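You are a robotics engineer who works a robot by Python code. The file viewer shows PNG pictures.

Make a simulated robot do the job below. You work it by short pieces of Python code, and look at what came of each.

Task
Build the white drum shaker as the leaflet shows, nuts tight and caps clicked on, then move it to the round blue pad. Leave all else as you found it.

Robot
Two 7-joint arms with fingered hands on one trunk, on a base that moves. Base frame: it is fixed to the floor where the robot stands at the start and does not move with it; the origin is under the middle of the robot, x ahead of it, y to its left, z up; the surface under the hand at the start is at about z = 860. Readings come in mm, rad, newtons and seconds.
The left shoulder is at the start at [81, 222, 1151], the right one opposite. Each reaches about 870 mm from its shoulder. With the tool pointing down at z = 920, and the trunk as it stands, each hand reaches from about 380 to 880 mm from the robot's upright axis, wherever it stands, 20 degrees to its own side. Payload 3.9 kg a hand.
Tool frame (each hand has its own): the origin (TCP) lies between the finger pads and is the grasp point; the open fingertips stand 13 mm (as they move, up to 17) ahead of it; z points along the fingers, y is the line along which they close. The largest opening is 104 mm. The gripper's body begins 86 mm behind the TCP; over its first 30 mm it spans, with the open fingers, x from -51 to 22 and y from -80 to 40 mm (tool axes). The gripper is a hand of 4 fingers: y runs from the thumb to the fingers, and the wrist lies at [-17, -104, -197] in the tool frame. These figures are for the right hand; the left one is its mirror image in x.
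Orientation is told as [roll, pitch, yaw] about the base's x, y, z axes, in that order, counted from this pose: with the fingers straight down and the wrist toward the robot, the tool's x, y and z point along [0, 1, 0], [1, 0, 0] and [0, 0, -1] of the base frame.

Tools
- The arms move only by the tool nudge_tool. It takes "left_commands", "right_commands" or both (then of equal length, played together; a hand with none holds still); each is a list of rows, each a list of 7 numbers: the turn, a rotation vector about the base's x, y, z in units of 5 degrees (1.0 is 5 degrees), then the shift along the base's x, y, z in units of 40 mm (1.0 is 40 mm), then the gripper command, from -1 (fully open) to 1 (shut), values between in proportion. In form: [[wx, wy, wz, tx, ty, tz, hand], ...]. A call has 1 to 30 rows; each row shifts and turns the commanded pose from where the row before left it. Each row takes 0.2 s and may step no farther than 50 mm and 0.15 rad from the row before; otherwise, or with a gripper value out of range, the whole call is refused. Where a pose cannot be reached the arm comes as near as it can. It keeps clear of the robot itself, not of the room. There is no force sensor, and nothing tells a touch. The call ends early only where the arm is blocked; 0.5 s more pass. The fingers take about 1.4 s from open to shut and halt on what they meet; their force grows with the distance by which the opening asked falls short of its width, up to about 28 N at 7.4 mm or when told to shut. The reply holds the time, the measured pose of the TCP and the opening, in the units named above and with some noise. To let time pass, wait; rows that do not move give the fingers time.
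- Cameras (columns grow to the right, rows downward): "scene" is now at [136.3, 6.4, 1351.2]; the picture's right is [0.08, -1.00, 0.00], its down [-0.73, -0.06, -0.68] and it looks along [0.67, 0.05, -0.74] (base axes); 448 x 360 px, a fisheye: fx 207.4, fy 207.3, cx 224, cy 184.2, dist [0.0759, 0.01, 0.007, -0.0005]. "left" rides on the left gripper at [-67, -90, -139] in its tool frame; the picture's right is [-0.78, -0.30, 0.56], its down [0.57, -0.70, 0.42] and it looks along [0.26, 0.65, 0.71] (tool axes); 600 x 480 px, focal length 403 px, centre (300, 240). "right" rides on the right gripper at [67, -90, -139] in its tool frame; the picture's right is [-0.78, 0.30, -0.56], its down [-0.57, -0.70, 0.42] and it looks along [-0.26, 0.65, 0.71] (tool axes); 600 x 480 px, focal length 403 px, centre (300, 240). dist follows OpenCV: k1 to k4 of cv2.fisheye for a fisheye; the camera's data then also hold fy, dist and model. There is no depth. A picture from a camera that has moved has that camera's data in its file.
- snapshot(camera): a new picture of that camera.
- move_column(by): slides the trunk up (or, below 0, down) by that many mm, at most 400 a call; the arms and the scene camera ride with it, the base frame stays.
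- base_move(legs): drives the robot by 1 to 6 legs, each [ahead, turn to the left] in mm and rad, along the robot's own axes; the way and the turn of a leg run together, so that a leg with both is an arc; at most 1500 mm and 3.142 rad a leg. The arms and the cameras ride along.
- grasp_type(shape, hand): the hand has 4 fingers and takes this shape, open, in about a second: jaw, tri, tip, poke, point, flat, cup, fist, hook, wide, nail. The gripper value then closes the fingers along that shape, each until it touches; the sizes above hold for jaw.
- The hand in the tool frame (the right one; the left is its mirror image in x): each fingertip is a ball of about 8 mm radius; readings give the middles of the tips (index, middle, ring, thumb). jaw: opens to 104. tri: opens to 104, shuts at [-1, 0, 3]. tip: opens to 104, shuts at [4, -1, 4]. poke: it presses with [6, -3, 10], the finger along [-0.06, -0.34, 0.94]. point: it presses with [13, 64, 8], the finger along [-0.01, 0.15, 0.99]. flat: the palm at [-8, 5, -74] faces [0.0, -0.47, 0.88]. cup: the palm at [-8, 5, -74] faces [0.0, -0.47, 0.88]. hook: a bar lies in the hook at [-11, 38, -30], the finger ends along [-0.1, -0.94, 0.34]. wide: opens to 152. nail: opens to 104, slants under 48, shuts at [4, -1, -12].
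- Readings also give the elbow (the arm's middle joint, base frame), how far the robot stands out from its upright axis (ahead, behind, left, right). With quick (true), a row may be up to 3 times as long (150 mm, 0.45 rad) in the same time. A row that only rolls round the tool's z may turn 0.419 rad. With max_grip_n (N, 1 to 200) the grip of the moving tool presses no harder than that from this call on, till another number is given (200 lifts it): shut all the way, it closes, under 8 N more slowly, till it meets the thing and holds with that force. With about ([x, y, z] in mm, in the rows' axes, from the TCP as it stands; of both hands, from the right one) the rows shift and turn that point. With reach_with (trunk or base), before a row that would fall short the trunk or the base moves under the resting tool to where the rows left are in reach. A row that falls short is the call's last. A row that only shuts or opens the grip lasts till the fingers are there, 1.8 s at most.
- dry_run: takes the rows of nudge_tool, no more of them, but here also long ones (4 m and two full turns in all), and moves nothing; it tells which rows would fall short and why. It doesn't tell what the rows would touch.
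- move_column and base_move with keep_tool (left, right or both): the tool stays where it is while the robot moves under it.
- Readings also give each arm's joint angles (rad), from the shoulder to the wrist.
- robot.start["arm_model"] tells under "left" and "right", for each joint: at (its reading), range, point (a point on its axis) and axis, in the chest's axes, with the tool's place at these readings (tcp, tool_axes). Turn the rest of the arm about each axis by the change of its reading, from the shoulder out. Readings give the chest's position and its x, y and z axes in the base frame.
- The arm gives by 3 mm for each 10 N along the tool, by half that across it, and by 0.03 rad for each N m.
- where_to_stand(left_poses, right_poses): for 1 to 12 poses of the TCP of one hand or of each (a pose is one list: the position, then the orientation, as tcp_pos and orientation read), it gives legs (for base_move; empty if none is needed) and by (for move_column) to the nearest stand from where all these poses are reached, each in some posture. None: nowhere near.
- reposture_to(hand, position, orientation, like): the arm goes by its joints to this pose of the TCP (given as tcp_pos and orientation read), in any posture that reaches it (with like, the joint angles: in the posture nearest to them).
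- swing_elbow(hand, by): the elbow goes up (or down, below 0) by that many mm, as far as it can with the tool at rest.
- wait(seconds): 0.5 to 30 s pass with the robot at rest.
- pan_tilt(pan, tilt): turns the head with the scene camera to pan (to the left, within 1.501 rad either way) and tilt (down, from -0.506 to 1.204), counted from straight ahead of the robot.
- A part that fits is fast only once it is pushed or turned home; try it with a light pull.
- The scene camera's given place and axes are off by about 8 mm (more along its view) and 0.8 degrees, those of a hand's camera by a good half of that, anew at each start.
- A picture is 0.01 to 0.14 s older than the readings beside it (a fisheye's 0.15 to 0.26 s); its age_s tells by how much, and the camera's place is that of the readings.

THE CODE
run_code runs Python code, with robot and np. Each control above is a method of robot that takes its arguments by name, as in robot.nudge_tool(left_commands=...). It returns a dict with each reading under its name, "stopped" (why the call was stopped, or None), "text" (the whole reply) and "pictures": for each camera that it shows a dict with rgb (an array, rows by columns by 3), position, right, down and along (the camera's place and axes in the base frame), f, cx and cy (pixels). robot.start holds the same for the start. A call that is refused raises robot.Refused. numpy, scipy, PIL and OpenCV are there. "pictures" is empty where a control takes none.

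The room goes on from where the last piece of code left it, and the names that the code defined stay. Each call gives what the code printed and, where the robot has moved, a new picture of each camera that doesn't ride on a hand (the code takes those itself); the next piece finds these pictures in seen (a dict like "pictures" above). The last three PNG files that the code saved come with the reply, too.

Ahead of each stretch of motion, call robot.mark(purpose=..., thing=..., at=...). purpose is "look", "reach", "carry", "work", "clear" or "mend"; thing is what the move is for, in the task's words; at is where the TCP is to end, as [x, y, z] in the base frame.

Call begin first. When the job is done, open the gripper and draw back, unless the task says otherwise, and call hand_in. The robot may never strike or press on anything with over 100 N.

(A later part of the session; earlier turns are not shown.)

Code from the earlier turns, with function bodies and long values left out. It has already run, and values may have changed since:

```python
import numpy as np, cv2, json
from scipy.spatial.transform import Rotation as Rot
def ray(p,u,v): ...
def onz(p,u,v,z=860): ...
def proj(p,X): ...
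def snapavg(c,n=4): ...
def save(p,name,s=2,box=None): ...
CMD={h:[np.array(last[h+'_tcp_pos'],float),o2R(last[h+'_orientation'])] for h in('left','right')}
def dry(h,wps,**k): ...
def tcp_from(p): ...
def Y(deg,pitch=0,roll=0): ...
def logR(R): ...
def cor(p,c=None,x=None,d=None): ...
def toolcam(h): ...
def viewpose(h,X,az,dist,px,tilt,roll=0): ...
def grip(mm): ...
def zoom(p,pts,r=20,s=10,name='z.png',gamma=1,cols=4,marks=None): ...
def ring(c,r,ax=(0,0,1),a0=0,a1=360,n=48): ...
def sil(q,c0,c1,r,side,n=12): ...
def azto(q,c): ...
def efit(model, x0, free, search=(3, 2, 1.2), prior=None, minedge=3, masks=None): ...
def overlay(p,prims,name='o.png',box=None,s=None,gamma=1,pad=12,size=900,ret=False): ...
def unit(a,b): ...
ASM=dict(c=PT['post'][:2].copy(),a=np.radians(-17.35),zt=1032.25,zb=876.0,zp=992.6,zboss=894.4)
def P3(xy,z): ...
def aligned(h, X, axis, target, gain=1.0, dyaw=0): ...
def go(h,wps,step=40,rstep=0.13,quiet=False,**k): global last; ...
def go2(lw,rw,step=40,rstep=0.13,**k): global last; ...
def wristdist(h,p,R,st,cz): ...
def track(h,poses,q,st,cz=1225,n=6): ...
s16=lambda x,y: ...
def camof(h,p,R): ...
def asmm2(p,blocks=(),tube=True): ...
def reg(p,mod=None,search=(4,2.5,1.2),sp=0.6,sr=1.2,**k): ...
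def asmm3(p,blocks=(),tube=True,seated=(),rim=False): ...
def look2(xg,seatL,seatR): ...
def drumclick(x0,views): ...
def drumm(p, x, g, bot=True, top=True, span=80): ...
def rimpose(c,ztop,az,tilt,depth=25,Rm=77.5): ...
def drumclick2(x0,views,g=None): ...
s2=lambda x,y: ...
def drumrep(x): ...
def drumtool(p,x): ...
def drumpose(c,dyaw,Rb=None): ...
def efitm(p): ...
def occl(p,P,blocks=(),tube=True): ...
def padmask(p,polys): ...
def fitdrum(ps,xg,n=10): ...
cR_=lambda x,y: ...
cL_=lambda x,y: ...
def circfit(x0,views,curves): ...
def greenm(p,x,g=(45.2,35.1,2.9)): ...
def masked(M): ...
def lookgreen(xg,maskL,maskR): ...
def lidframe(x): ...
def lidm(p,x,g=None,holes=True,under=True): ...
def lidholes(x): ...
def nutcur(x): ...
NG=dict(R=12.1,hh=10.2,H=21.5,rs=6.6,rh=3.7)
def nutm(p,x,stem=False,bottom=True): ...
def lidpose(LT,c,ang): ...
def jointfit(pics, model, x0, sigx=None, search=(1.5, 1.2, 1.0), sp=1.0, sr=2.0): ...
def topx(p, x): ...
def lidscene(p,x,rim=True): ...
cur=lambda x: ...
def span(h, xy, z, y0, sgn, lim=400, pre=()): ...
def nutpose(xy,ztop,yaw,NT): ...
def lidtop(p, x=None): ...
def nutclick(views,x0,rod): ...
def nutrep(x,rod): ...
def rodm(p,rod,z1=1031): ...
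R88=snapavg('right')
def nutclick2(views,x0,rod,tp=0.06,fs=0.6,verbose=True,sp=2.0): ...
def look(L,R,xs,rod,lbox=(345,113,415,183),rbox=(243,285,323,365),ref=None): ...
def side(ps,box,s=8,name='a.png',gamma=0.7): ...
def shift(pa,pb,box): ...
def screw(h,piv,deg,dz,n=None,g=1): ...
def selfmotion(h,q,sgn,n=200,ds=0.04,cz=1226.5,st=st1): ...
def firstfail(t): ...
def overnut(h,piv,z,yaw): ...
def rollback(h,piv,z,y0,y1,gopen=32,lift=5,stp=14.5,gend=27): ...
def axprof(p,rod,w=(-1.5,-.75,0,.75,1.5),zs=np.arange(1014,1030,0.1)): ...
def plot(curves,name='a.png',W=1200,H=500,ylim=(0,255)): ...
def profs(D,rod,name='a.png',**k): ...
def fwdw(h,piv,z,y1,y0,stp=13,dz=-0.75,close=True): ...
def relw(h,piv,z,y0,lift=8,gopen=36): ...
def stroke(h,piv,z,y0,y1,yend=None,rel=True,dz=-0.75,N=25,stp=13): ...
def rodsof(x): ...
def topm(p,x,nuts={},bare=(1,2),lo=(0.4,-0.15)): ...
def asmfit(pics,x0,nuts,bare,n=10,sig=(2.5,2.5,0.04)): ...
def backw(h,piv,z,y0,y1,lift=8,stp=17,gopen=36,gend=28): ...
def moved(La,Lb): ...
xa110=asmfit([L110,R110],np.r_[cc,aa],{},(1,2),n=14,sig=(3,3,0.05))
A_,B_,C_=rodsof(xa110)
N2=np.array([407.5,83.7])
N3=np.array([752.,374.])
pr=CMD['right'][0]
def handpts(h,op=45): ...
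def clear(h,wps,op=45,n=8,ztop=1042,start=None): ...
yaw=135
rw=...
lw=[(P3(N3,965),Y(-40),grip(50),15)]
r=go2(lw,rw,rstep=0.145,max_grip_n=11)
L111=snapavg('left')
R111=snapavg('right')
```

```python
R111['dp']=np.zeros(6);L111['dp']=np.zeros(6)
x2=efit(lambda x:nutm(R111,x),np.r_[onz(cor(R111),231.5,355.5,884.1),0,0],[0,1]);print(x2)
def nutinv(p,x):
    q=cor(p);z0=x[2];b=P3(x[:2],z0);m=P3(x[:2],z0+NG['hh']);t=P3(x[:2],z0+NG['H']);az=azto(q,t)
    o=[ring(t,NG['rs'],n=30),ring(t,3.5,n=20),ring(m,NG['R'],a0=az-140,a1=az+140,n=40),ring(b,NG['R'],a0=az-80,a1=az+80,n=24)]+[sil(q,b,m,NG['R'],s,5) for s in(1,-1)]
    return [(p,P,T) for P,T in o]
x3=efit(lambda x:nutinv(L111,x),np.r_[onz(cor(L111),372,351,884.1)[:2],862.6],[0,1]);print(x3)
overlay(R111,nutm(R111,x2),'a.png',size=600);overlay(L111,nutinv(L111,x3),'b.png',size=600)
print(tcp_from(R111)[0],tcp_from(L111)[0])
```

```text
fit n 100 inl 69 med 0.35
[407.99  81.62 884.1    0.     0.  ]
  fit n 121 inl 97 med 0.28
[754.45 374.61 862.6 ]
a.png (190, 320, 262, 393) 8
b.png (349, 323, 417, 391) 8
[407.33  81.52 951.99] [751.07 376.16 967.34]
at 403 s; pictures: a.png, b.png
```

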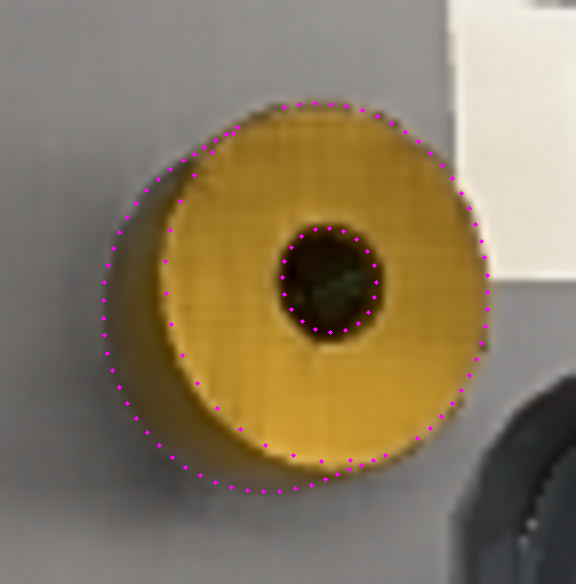

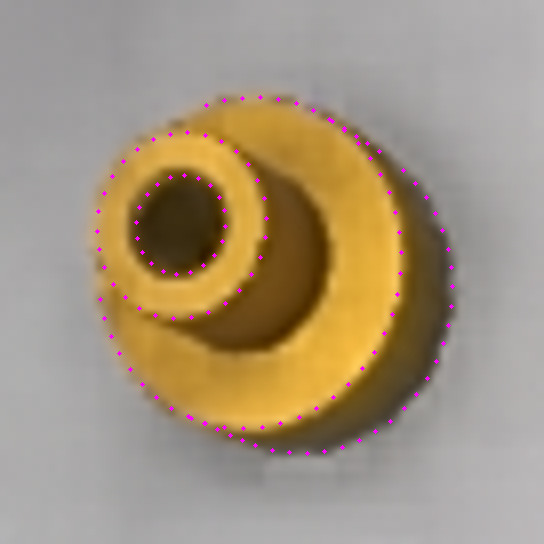

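```python
pR=np.r_[N2+[-0.3,-1.4],884.3];pL=np.r_[N3+[1.1,-1.95],884.0]
robot.mark(purpose='reach',thing='brass thumb nuts',at=[float(v) for v in pR])
r=go2([(pL+[0,0,20],Y(-40),grip(36),22),(pL,Y(-40),grip(30),7)],[(pR+[0,0,20],Y(135),grip(40),16),(pR,Y(135),grip(36),7)],max_grip_n=11)
L112=snapavg('left');R112=snapavg('right')
x2b=efit(lambda x:nutm(R112,x),x2,[0,1]);x3b=efit(lambda x:nutinv(L112,x),x3,[0,1])
for p_,X in((R112,x2b[:3]),(L112,P3(x3b[:2],884.1))):
    t,Q=tcp_from(p_);print(t,X,Q.T@(X-t))
overlay(R112,nutm(R112,x2b),'a.png',size=700,pad=30,gamma=0.7);overlay(L112,nutinv(L112,x3b),'b.png',size=700,pad=30,gamma=0.7);print(r['left_fingertips'],r['right_fingertips'])
```

```text
left pos [752.8 373.5 883.7] ori [0.0, -0.002, -0.703] open 26.9 err [-0.3   1.45 -0.3 ] rerr 0.005
right pos [405.9  83.3 882.9] ori [-0.003, -0.003, 2.357] open 35.8 err [-1.3  1.  -1.4] rerr 0.004
  fit n 86 inl 63 med 0.29
  fit n 101 inl 58 med 0.45
[406.58  83.3  885.28] [406.93  82.61 884.1 ] [ 0.25 -0.73  1.18]
[752.11 372.19 885.59] [754.01 373.47 884.1 ] [2.21 0.62 1.5 ]
a.png (231, 262, 350, 384) 5
b.png (247, 266, 369, 384) 5
[[-8.8, 23.3, 4.1], [11.3, 22.4, 3.8], [30.4, -8.2, -53.4], [-0.8, -23.3, 3.6]] [[8.8, 25.4, 4.0], [-11.3, 26.0, 4.1], [-30.2, -6.2, -54.2], [0.0, -27.0, 3.2]]
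at 404 s; pictures: scene, a.png, b.png
```

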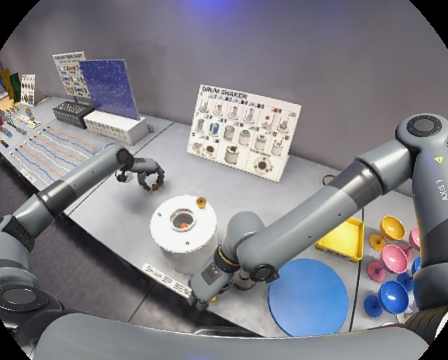

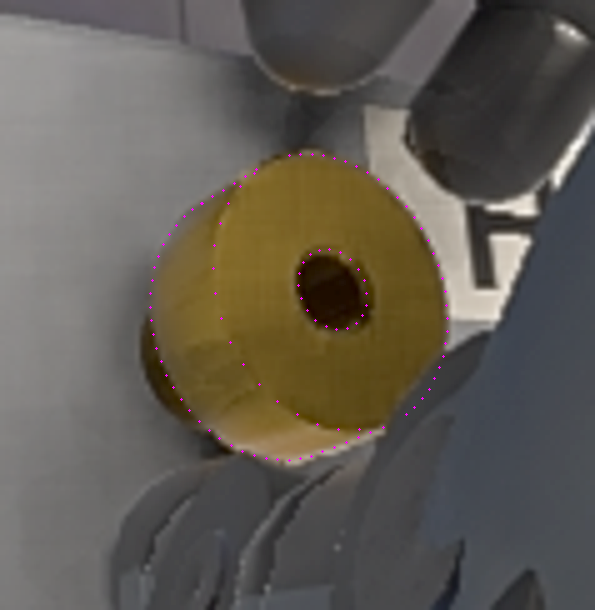

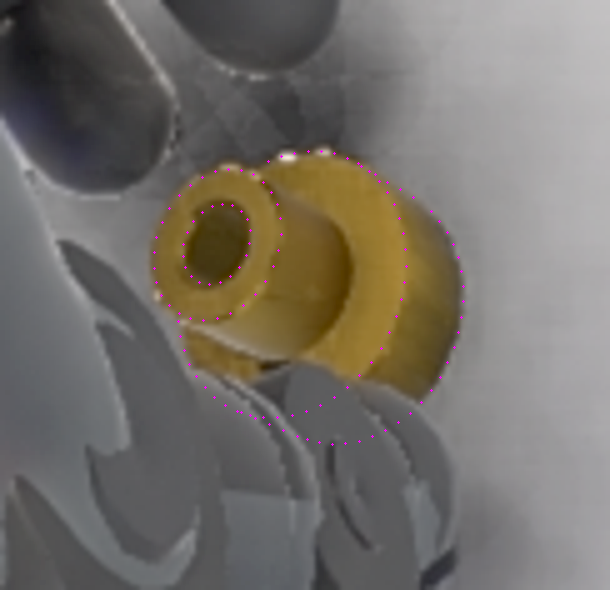

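```python
pR2=pR+[-0.6,-2.5,-0.3];pL2=pL+[-0.9,0.8,0.2]
r=go2([(pL2,Y(-40),grip(26)),(pL2,Y(-40),1),(pL2+[0,0,24],Y(-40),1,8)],[(pR2,Y(135),grip(32)),(pR2,Y(135),1),(pR2+[0,0,24],Y(135),1,8)],max_grip_n=10)
L113=snapavg('left');R113=snapavg('right');print(r['left_fingertips'],r['right_fingertips'])
side([R88,R113],(243,285,333,365),8,'a.png',0.6);side([L112,L113],(257,276,359,374),7,'b.png',0.7)
```

```text
left pos [751.4 374.2 910.6] ori [0.0, -0.002, -0.703] open 4.7 err [-0.8   1.35  2.4 ] rerr 0.005
right pos [405.9  80.9 908. ] ori [-0.003, -0.003, 2.357] open 16.9 err [-0.7  1.1  0. ] rerr 0.004
[[-7.5, 8.2, 4.1], [10.9, 8.7, 3.8], [29.8, -5.6, -63.5], [-0.2, -11.8, 1.9]] [[8.7, 11.4, 3.1], [-11.4, 15.4, 3.9], [-30.1, -5.9, -63.0], [0.2, -18.7, 2.9]]
at 407 s; pictures: scene, a.png, b.png
```

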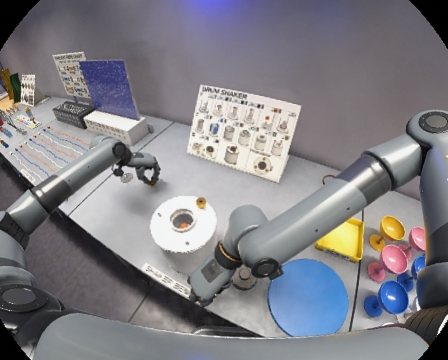

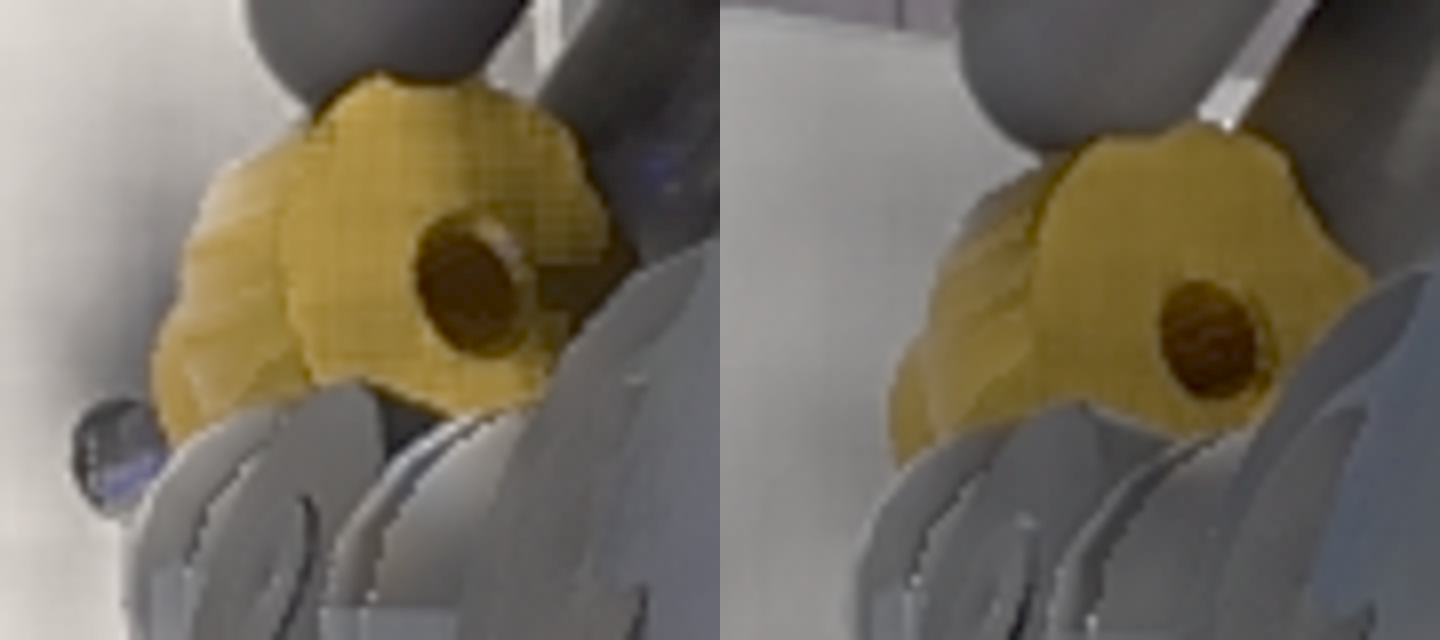

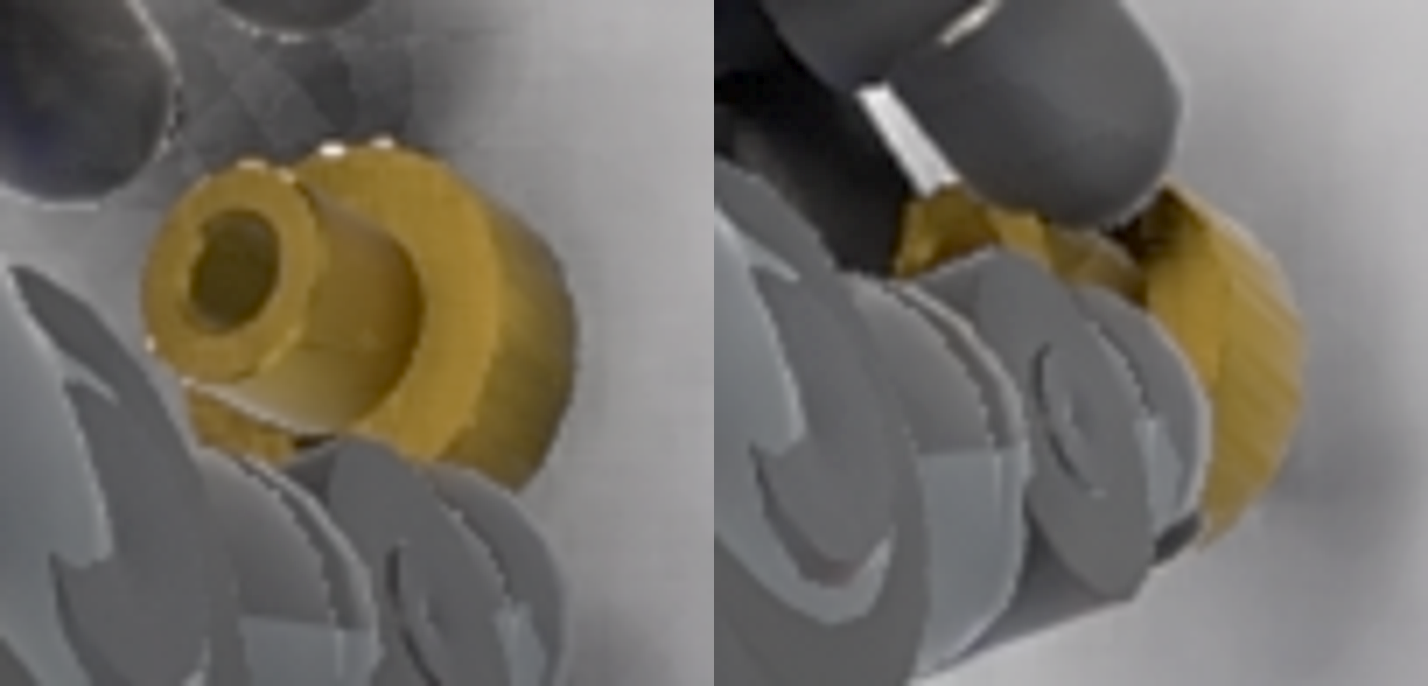

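```python
for az in (80,95,110):
  for dist in (260,300):
    for tilt in (30,45):
        p,R,yw,el=viewpose('left',P3(C_,1035),az,dist,(440,150),tilt)
        w=[(P3([740,380],1000),Y(-50)),(p,R)]
        print(az,dist,tilt,p.round(),round(yw),round(el),firstfail(dry('left',w)),clear('left',w,op=10))
```

```text
80 260 30 [ 584.  244. 1050.] -92 19 None [95, 2]
80 260 45 [ 585.  243. 1024.] -93 4 None [95, -20]
80 300 30 [ 591.  281. 1063.] -92 19 None [95, 24]
80 300 45 [ 592.  283. 1027.] -93 4 None [95, 17]
95 260 30 [ 556.  266. 1050.] -77 19 None [95, 3]
95 260 45 [ 557.  266. 1024.] -78 4 None [95, -10]
95 300 30 [ 553.  304. 1063.] -77 19 None [95, 34]
95 300 45 [ 553.  306. 1027.] -78 4 None [95, 29]
110 260 30 [ 523.  281. 1050.] -62 19 None [95, 8]
110 260 45 [ 523.  281. 1024.] -63 4 None [95, 5]
110 300 30 [ 510.  317. 1063.] -62 19 None [95, 47]
110 300 45 [ 510.  319. 1027.] -63 4 None [95, 44]
at 407 s; pictures: scene
```

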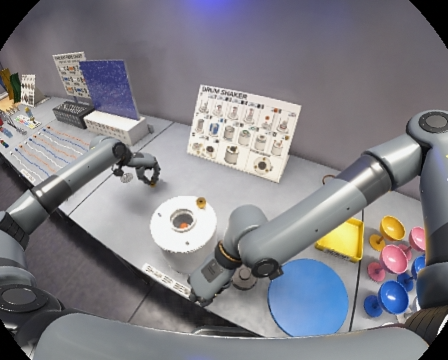

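```python
tc=toolcam('right');d=ray(tc,304.9,327.5);nt=tc['position']+d*(0.3-tc['position'][2])/d[2];print(nt)
pLo,RLo,yw,el=viewpose('left',P3(C_,1035),97,305,(440,150),32)
pC=P3(C_,1061.5)-Y(200)@(nt*[1,1,0])
rw=[(P3(N2,950),Y(135),1,20),(P3([430,70],1020),Y(140)),(P3([455,95],1078),Y(170)),(pC+[0,0,14],Y(198)),(pC,Y(200),1,7)]
lw=[(P3([740,380],990),Y(-48),1,25),(pLo,RLo,1,22)]
print(go2(lw,rw,rstep=0.145,dry=True).split('\n')[0],clear('right',rw,op=17),pLo,yw)
robot.mark(purpose='carry',thing='brass thumb nut',at=[float(v) for v in pC])
r=go2(lw,rw,rstep=0.145,max_grip_n=10)
L114=snapavg('left');R114=snapavg('right')
for p in (L114,R114):print(proj(cor(p),[P3(C_,1059),P3(C_,1035),P3(C_,1020)]))
save(L114,'a.png',1.5);save(R114,'b.png',1.5);print(r['right_joint angles'])
```

```text
[-3.73 -2.44  0.3 ]
every row is in reach [27, 26, 33, 22, 8] [ 546.45  311.85 1059.85] -75.30117504321942
left pos [ 543.8  313.3 1058.9] ori [0.001, -0.555, -1.318] open 4.7 err [-2.65  1.45 -0.95] rerr 0.005
right pos [ 482.   143.6 1060.2] ori [-0.004, -0.003, -2.792] open 15.2 err [-0.11 -0.04 -1.3 ] rerr 0.005
[[418.84 123.89]
 [437.72 151.36]
 [449.09 167.9 ]]
[[299.17 329.35]
 [270.48 343.11]
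 [255.05 350.5 ]]
[1.716, 0.403, -1.279, 1.723, 2.381, -1.646, -1.712]
at 411 s; pictures: scene, a.png, b.png
```

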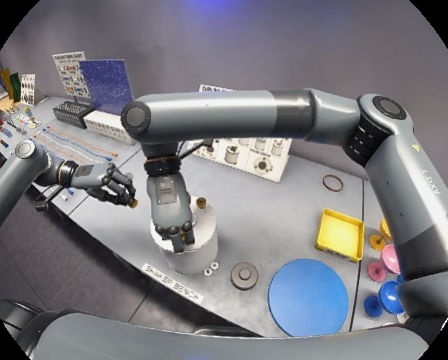

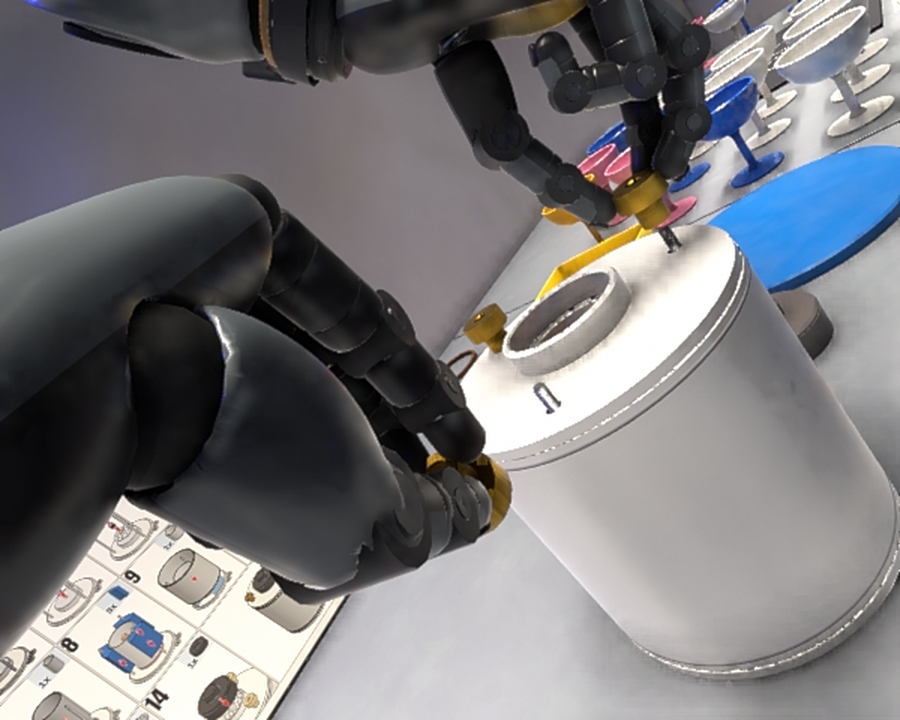

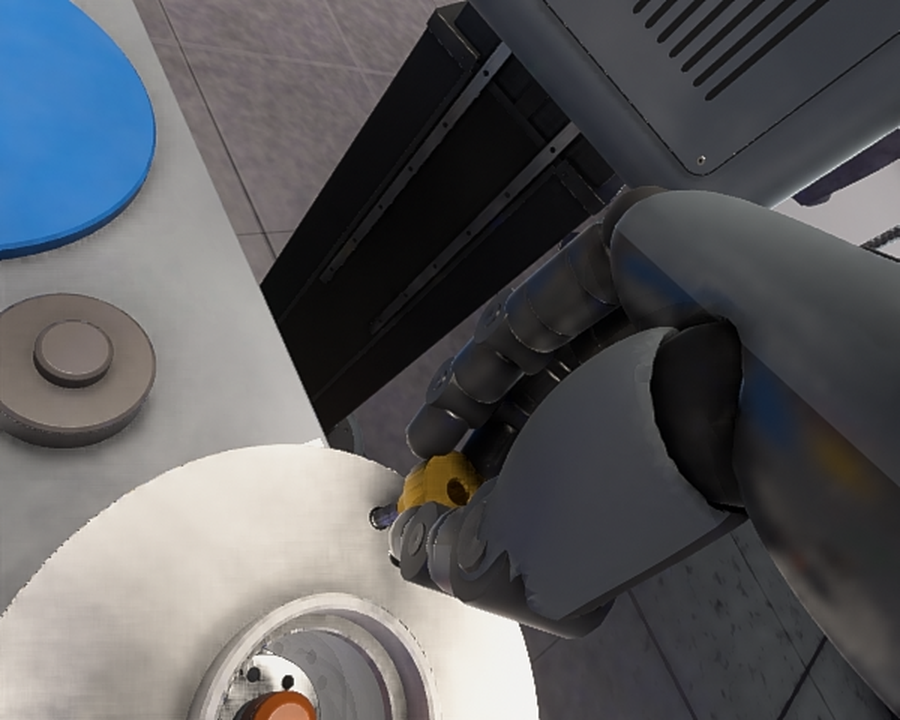

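```python
cL=zoom(L114,[(434,143)],r=35,s=13,name='a.png',gamma=0.7)
cR=zoom(R114,[(283,330)],r=40,s=11,name='b.png',gamma=0.6)
```

```text
a.png [(399, 108)] tile 910
b.png [(243, 290)] tile 880
at 411 s; pictures: a.png, b.png
```

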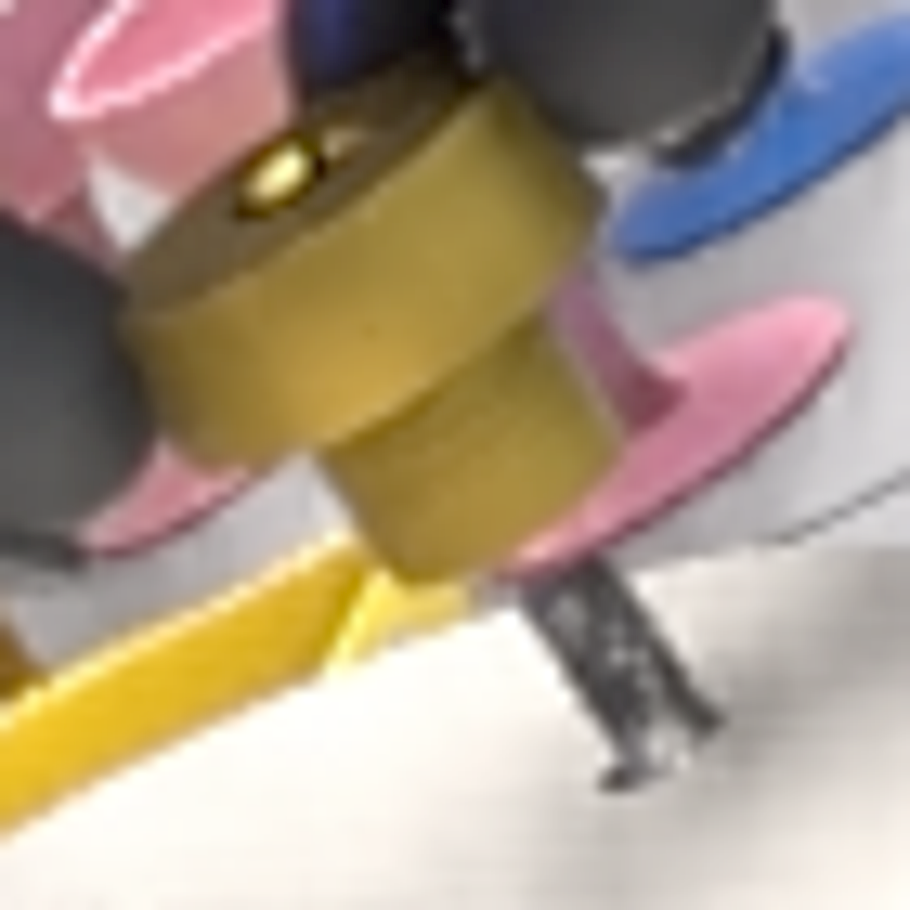

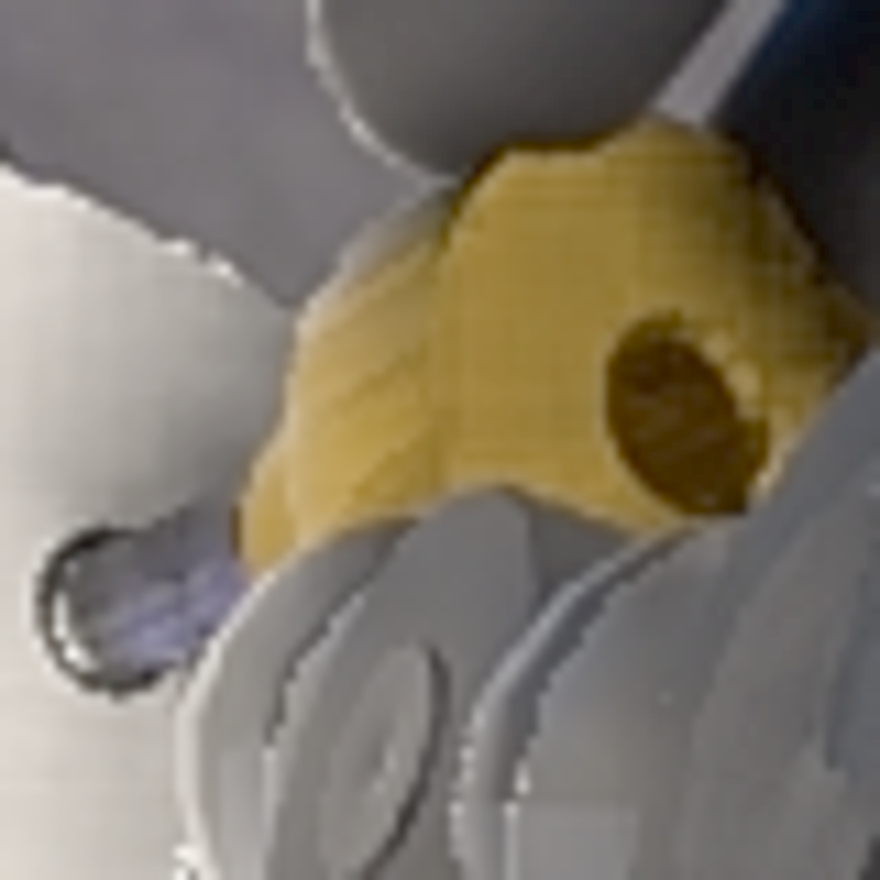

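```python
vL=dict(hc=(283,178),hs=[(135,360),(172,440),(530,105),(595,185)],ob=[(220,468),(320,445),(430,380),(530,305),(595,235)],ot=[(170,315),(280,258),(400,160),(465,100),(160,225),(260,140),(380,75)],ss=[(330,480),(385,565),(555,345),(605,425)],sb=[(420,582),(490,560),(560,515),(612,460)],rs=[(535,620),(600,730),(635,590),(700,700)],lc=(662,755))
vR=dict(hc=(688,412),ot=[(432,330),(436,420),(445,240),(480,180)],ob=[(283,400),(298,315),(350,255),(290,500)],sb=[(237,510),(255,462),(243,560)],lh=[(38,610),(100,530),(70,680),(120,697)],rs=[(200,500)])
x114=nutclick2([(L114,cL,vL),(R114,cR,vR)],np.r_[C_,1060,0,0],C_)
overlay(L114,nutm(L114,x114,stem=8)+rodm(L114,C_),'a.png',gamma=0.7,box=(399,108,469,178),s=11)
overlay(R114,nutm(R114,x114,stem=8)+rodm(R114,C_),'b.png',gamma=0.6,box=(243,290,323,370),s=10)
p,R=tcp_from(R114);print(p,R.T@(x114[:3]-p),R.T@unit(x114[3],x114[4]))
```

```text
(0, 'hc') [ 1.  -0.5]
(0, 'hs') [ 1.1  0.2 -1.2 -0.1]
(0, 'ob') [-0.8 -0.2 -0.4 -0.4 -0.2]
(0, 'ot') [ 0.6  0.5 -0.5 -0.5 -1.1 -0.7 -1.1]
(0, 'ss') [ 0.3  0.3 -0.2 -0.2]
(0, 'sb') [-0.1  0.2  0.3  0.2]
(0, 'rs') [ 1.4  0.8  0.4 -0.3]
(0, 'lc') [1.3 0.6]
(1, 'hc') [-0.2  0.2]
(1, 'ot') [-0.5 -0.4  0.1  0.1]
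(1, 'ob') [-0.3  0.4 -0.6 -0.6]
(1, 'sb') [0.8 0.5 0.2]
(1, 'lh') [0.6 0.5 0.6 0.4]
(1, 'rs') [0.3]
rms 0.58 cam shifts [-1.54  0.84  0.82  2.33]
top [ 482.06  151.35 1060.39] foot-rod [-0.23  2.99] foot z 1038.91 tilt [-2.25  1.  ]
a.png (399, 108, 469, 178) 11
b.png (243, 290, 323, 370) 10
[ 480.21  144.63 1060.66] [-5.68 -4.05  0.3 ] [-0.04  0.03 -1.  ]
at 411 s; pictures: a.png, b.png
```

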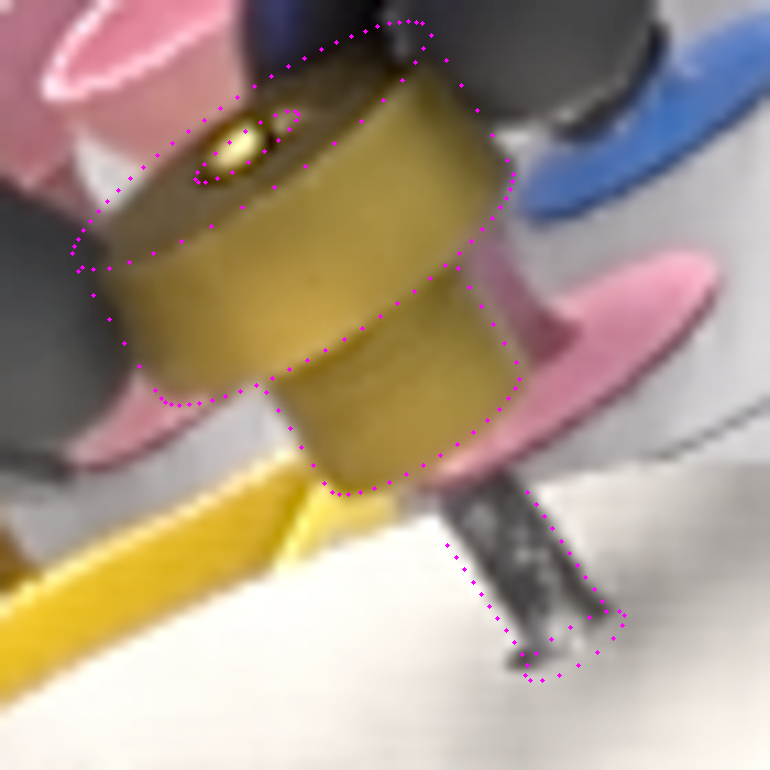

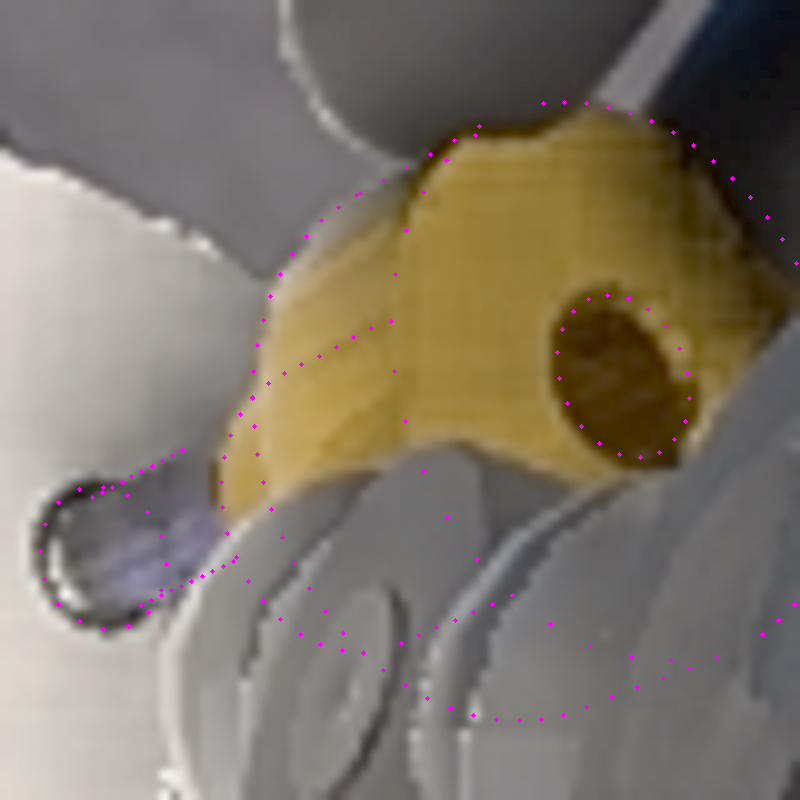

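```python
a=unit(x114[3],x114[4]);foot=x114[:3]-NG['H']*a
p_,R_=aligned('right',foot,a,P3(C_,1035.0),gain=0.8)
r=go('right',[(p_,R_,1,3)],max_grip_n=10)
L115=snapavg('left');R115=snapavg('right')
cL=zoom(L115,[(434,143)],r=35,s=13,name='a.png',gamma=0.7)
cR=zoom(R115,[(283,330)],r=40,s=11,name='b.png',gamma=0.6)
```

```text
right pos [ 481.3  141.  1056.4] ori [-0.029, -0.026, -2.791] open 15.0 err [-1.75  0.66 -1.1 ] rerr 0.005
a.png [(399, 108)] tile 910
b.png [(243, 290)] tile 880
at 411 s; pictures: scene, a.png, b.png
```

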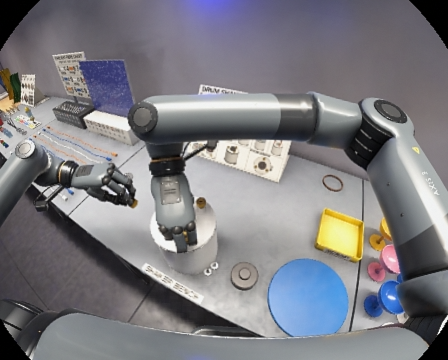

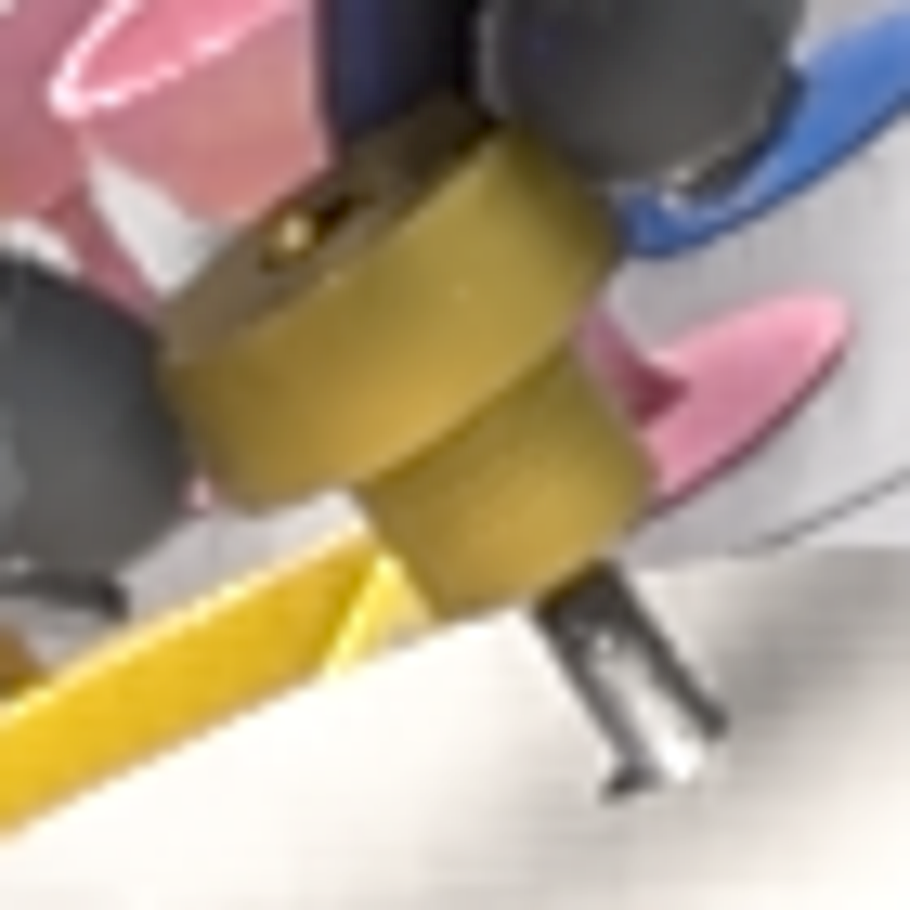

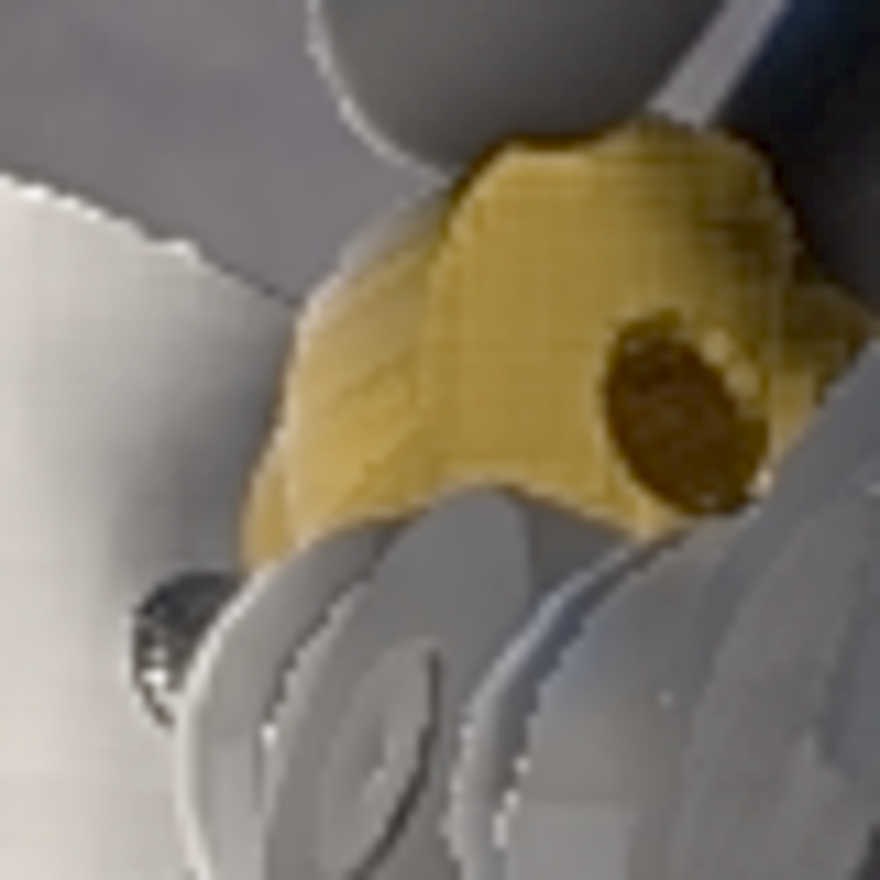

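```python
vL=dict(hc=(315,226),hs=[(172,410),(210,485),(560,155),(622,235)],ob=[(255,513),(350,487),(460,422),(560,350),(622,280)],ot=[(205,362),(315,300),(430,205),(495,145),(195,275),(295,190),(410,120)],ss=[(372,530),(425,605),(592,385),(643,465)],sb=[(455,622),(525,598),(595,555),(648,500)],rs=[(545,630),(600,730),(640,590),(705,705)],lc=(668,765))
vR=dict(hc=(686,413),ot=[(428,330),(432,420),(445,240),(480,180)],ob=[(283,400),(298,315),(350,255),(290,500)],sb=[(242,510),(258,462),(243,560)],lh=[(131,645),(150,590),(200,570),(160,722)])
x115=nutclick2([(L115,cL,vL),(R115,cR,vR)],np.r_[C_,1056.5,0,0],C_)
overlay(L115,nutm(L115,x115,stem=8)+rodm(L115,C_),'a.png',gamma=0.7,box=(399,108,469,178),s=11)
overlay(R115,nutm(R115,x115,stem=8)+rodm(R115,C_),'b.png',gamma=0.6,box=(243,290,323,370),s=10)
```

```text
(0, 'hc') [ 1.  -0.3]
(0, 'hs') [ 1.   0.1 -1.2  0.1]
(0, 'ob') [-0.9 -0.5 -0.5 -0.1 -0.2]
(0, 'ot') [ 0.5  0.3 -0.4 -0.3 -0.8 -0.6 -0.7]
(0, 'ss') [ 0.1  0.3  0.  -0.1]
(0, 'sb') [-0.1  0.1  0.3  0.3]
(0, 'rs') [ 1.3  0.4  0.3 -0.5]
(0, 'lc') [ 1.3 -0.1]
(1, 'hc') [-0.1 -0. ]
(1, 'ot') [-0.3 -0.2  0.   0.1]
(1, 'ob') [-0.2  0.4 -0.5 -0.6]
(1, 'sb') [0.5 0.4 0.4]
(1, 'lh') [0.  0.  0.2 0.7]
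rms 0.49 cam shifts [-1.16  0.34  1.88  1.32]
top [ 482.94  147.58 1056.52] foot-rod [-0.04 -0.37] foot z 1035.02 tilt [-0.41 -0.11]
a.png (399, 108, 469, 178) 11
b.png (243, 290, 323, 370) 10
at 411 s; pictures: a.png, b.png
```

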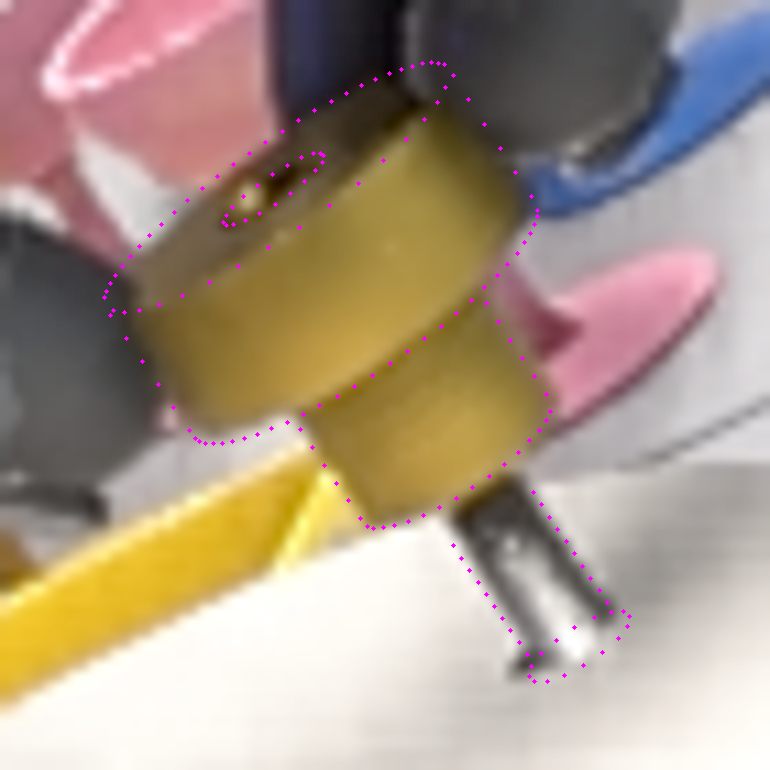

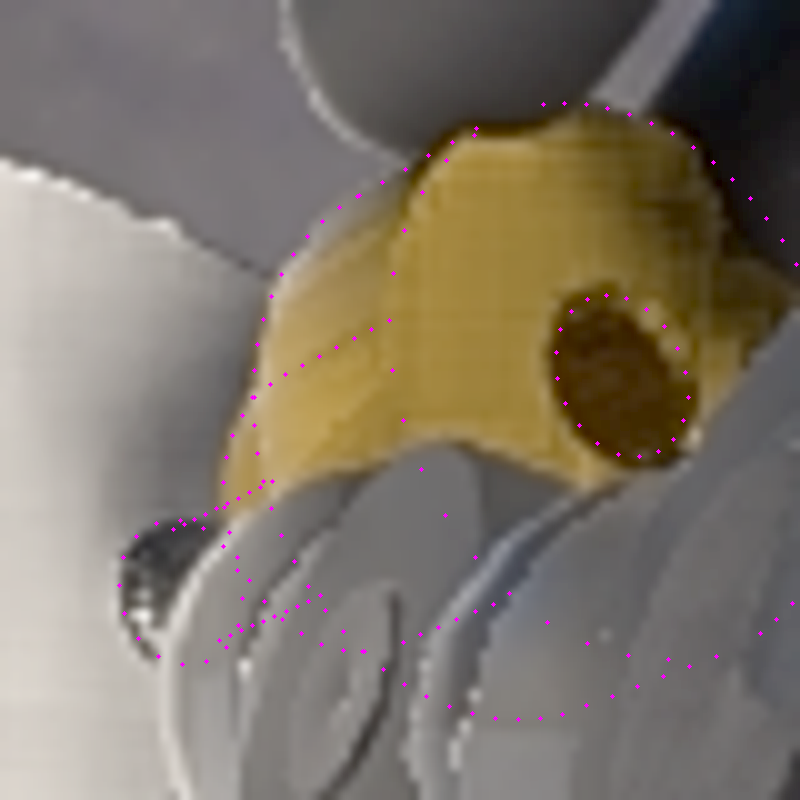

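```python
p0,Rq=CMD['right']
r=go('right',[(p0+[0,0.3,-6],Rq,1,1.5)],max_grip_n=10)
R116=snapavg('right');s=shift(R115,R116,(292,312,316,338));print(s)
if np.abs(s[0]).max()<1.0:
    r=go('right',[(p0+[0,0.3,-12.0],Rq,1,1.5)],max_grip_n=10)
L116=snapavg('left');R116=snapavg('right');print(shift(R115,R116,(292,312,316,338)))
side([L115,L116],(404,113,474,183),10,'a.png');side([R115,R116],(243,285,323,365),9,'b.png',0.6)
L116['dp']=L115['dp'].copy();profs(dict(L116=L116),C_,'c.png')
```

```text
right pos [ 483.4  141.4 1050.7] ori [-0.029, -0.026, -2.791] open 15.0 err [ 0.35  0.76 -0.8 ] rerr 0.005
(array([ 0.  , -0.05]), 0.998)
right pos [ 480.7  142.4 1045.5] ori [-0.027, -0.026, -2.791] open 15.1 err [-2.35  1.76  0.  ] rerr 0.004
(array([ 0.3 , -0.86]), 0.968)
elev 20.135450859418068
at 414 s; pictures: scene, a.png, b.png, c.png
```

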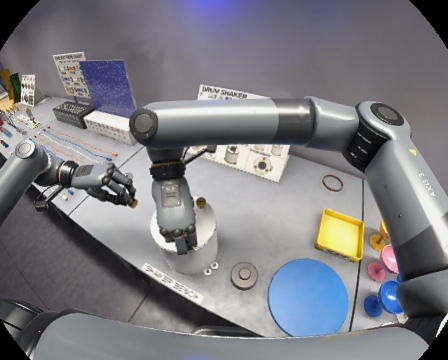

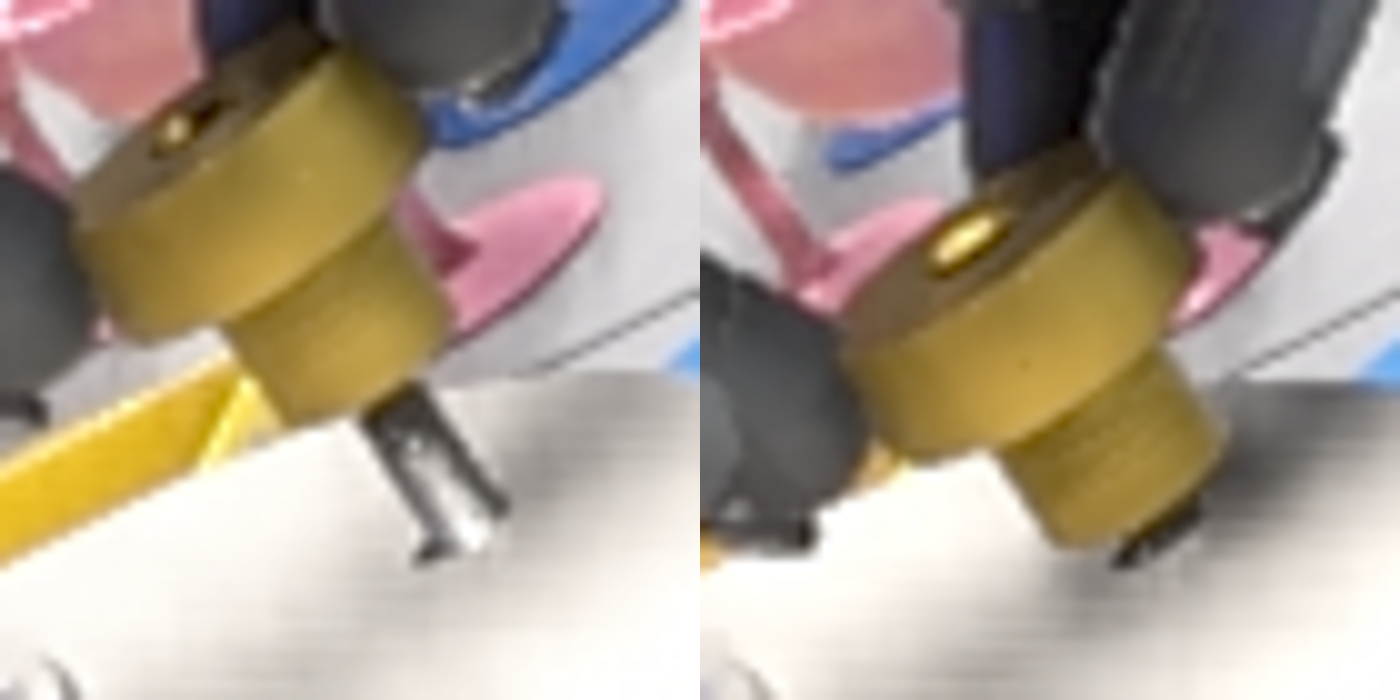

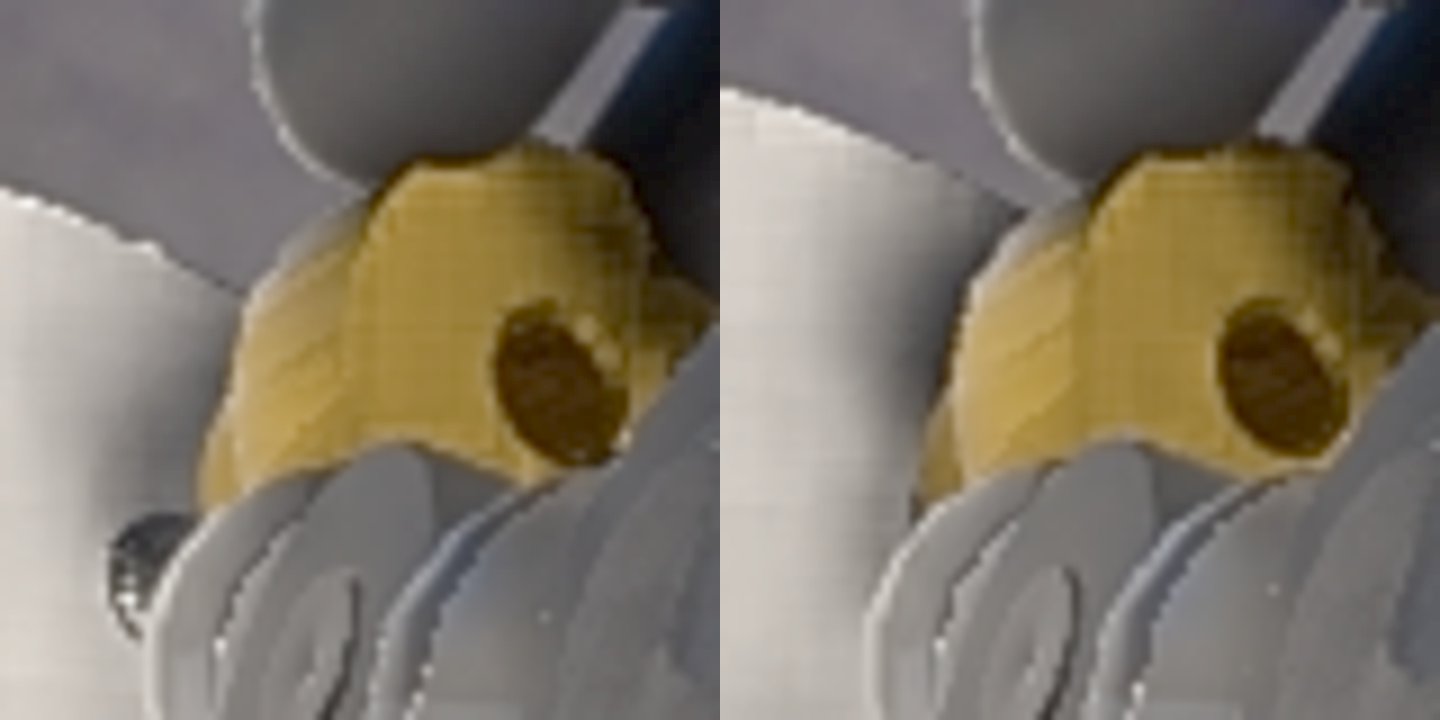

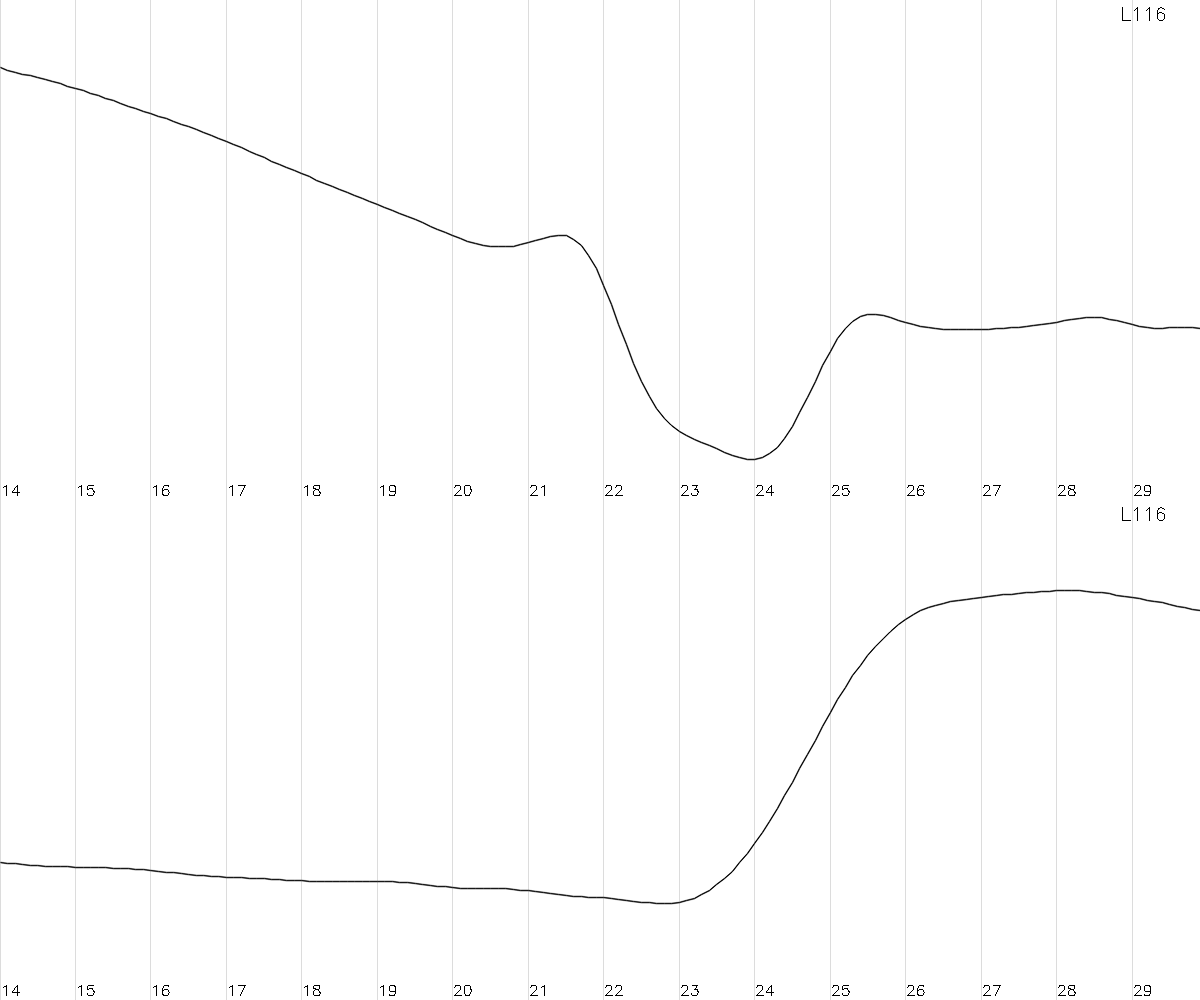

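```python
pivC=np.array([483.2,145.8])
for deg in (235,245,255):
    print(deg,firstfail(dry('right',screw('right',pivC,deg,-1.0,n=30))))
```

```text
235 None
245 None
255 None
at 414 s; pictures: scene
```

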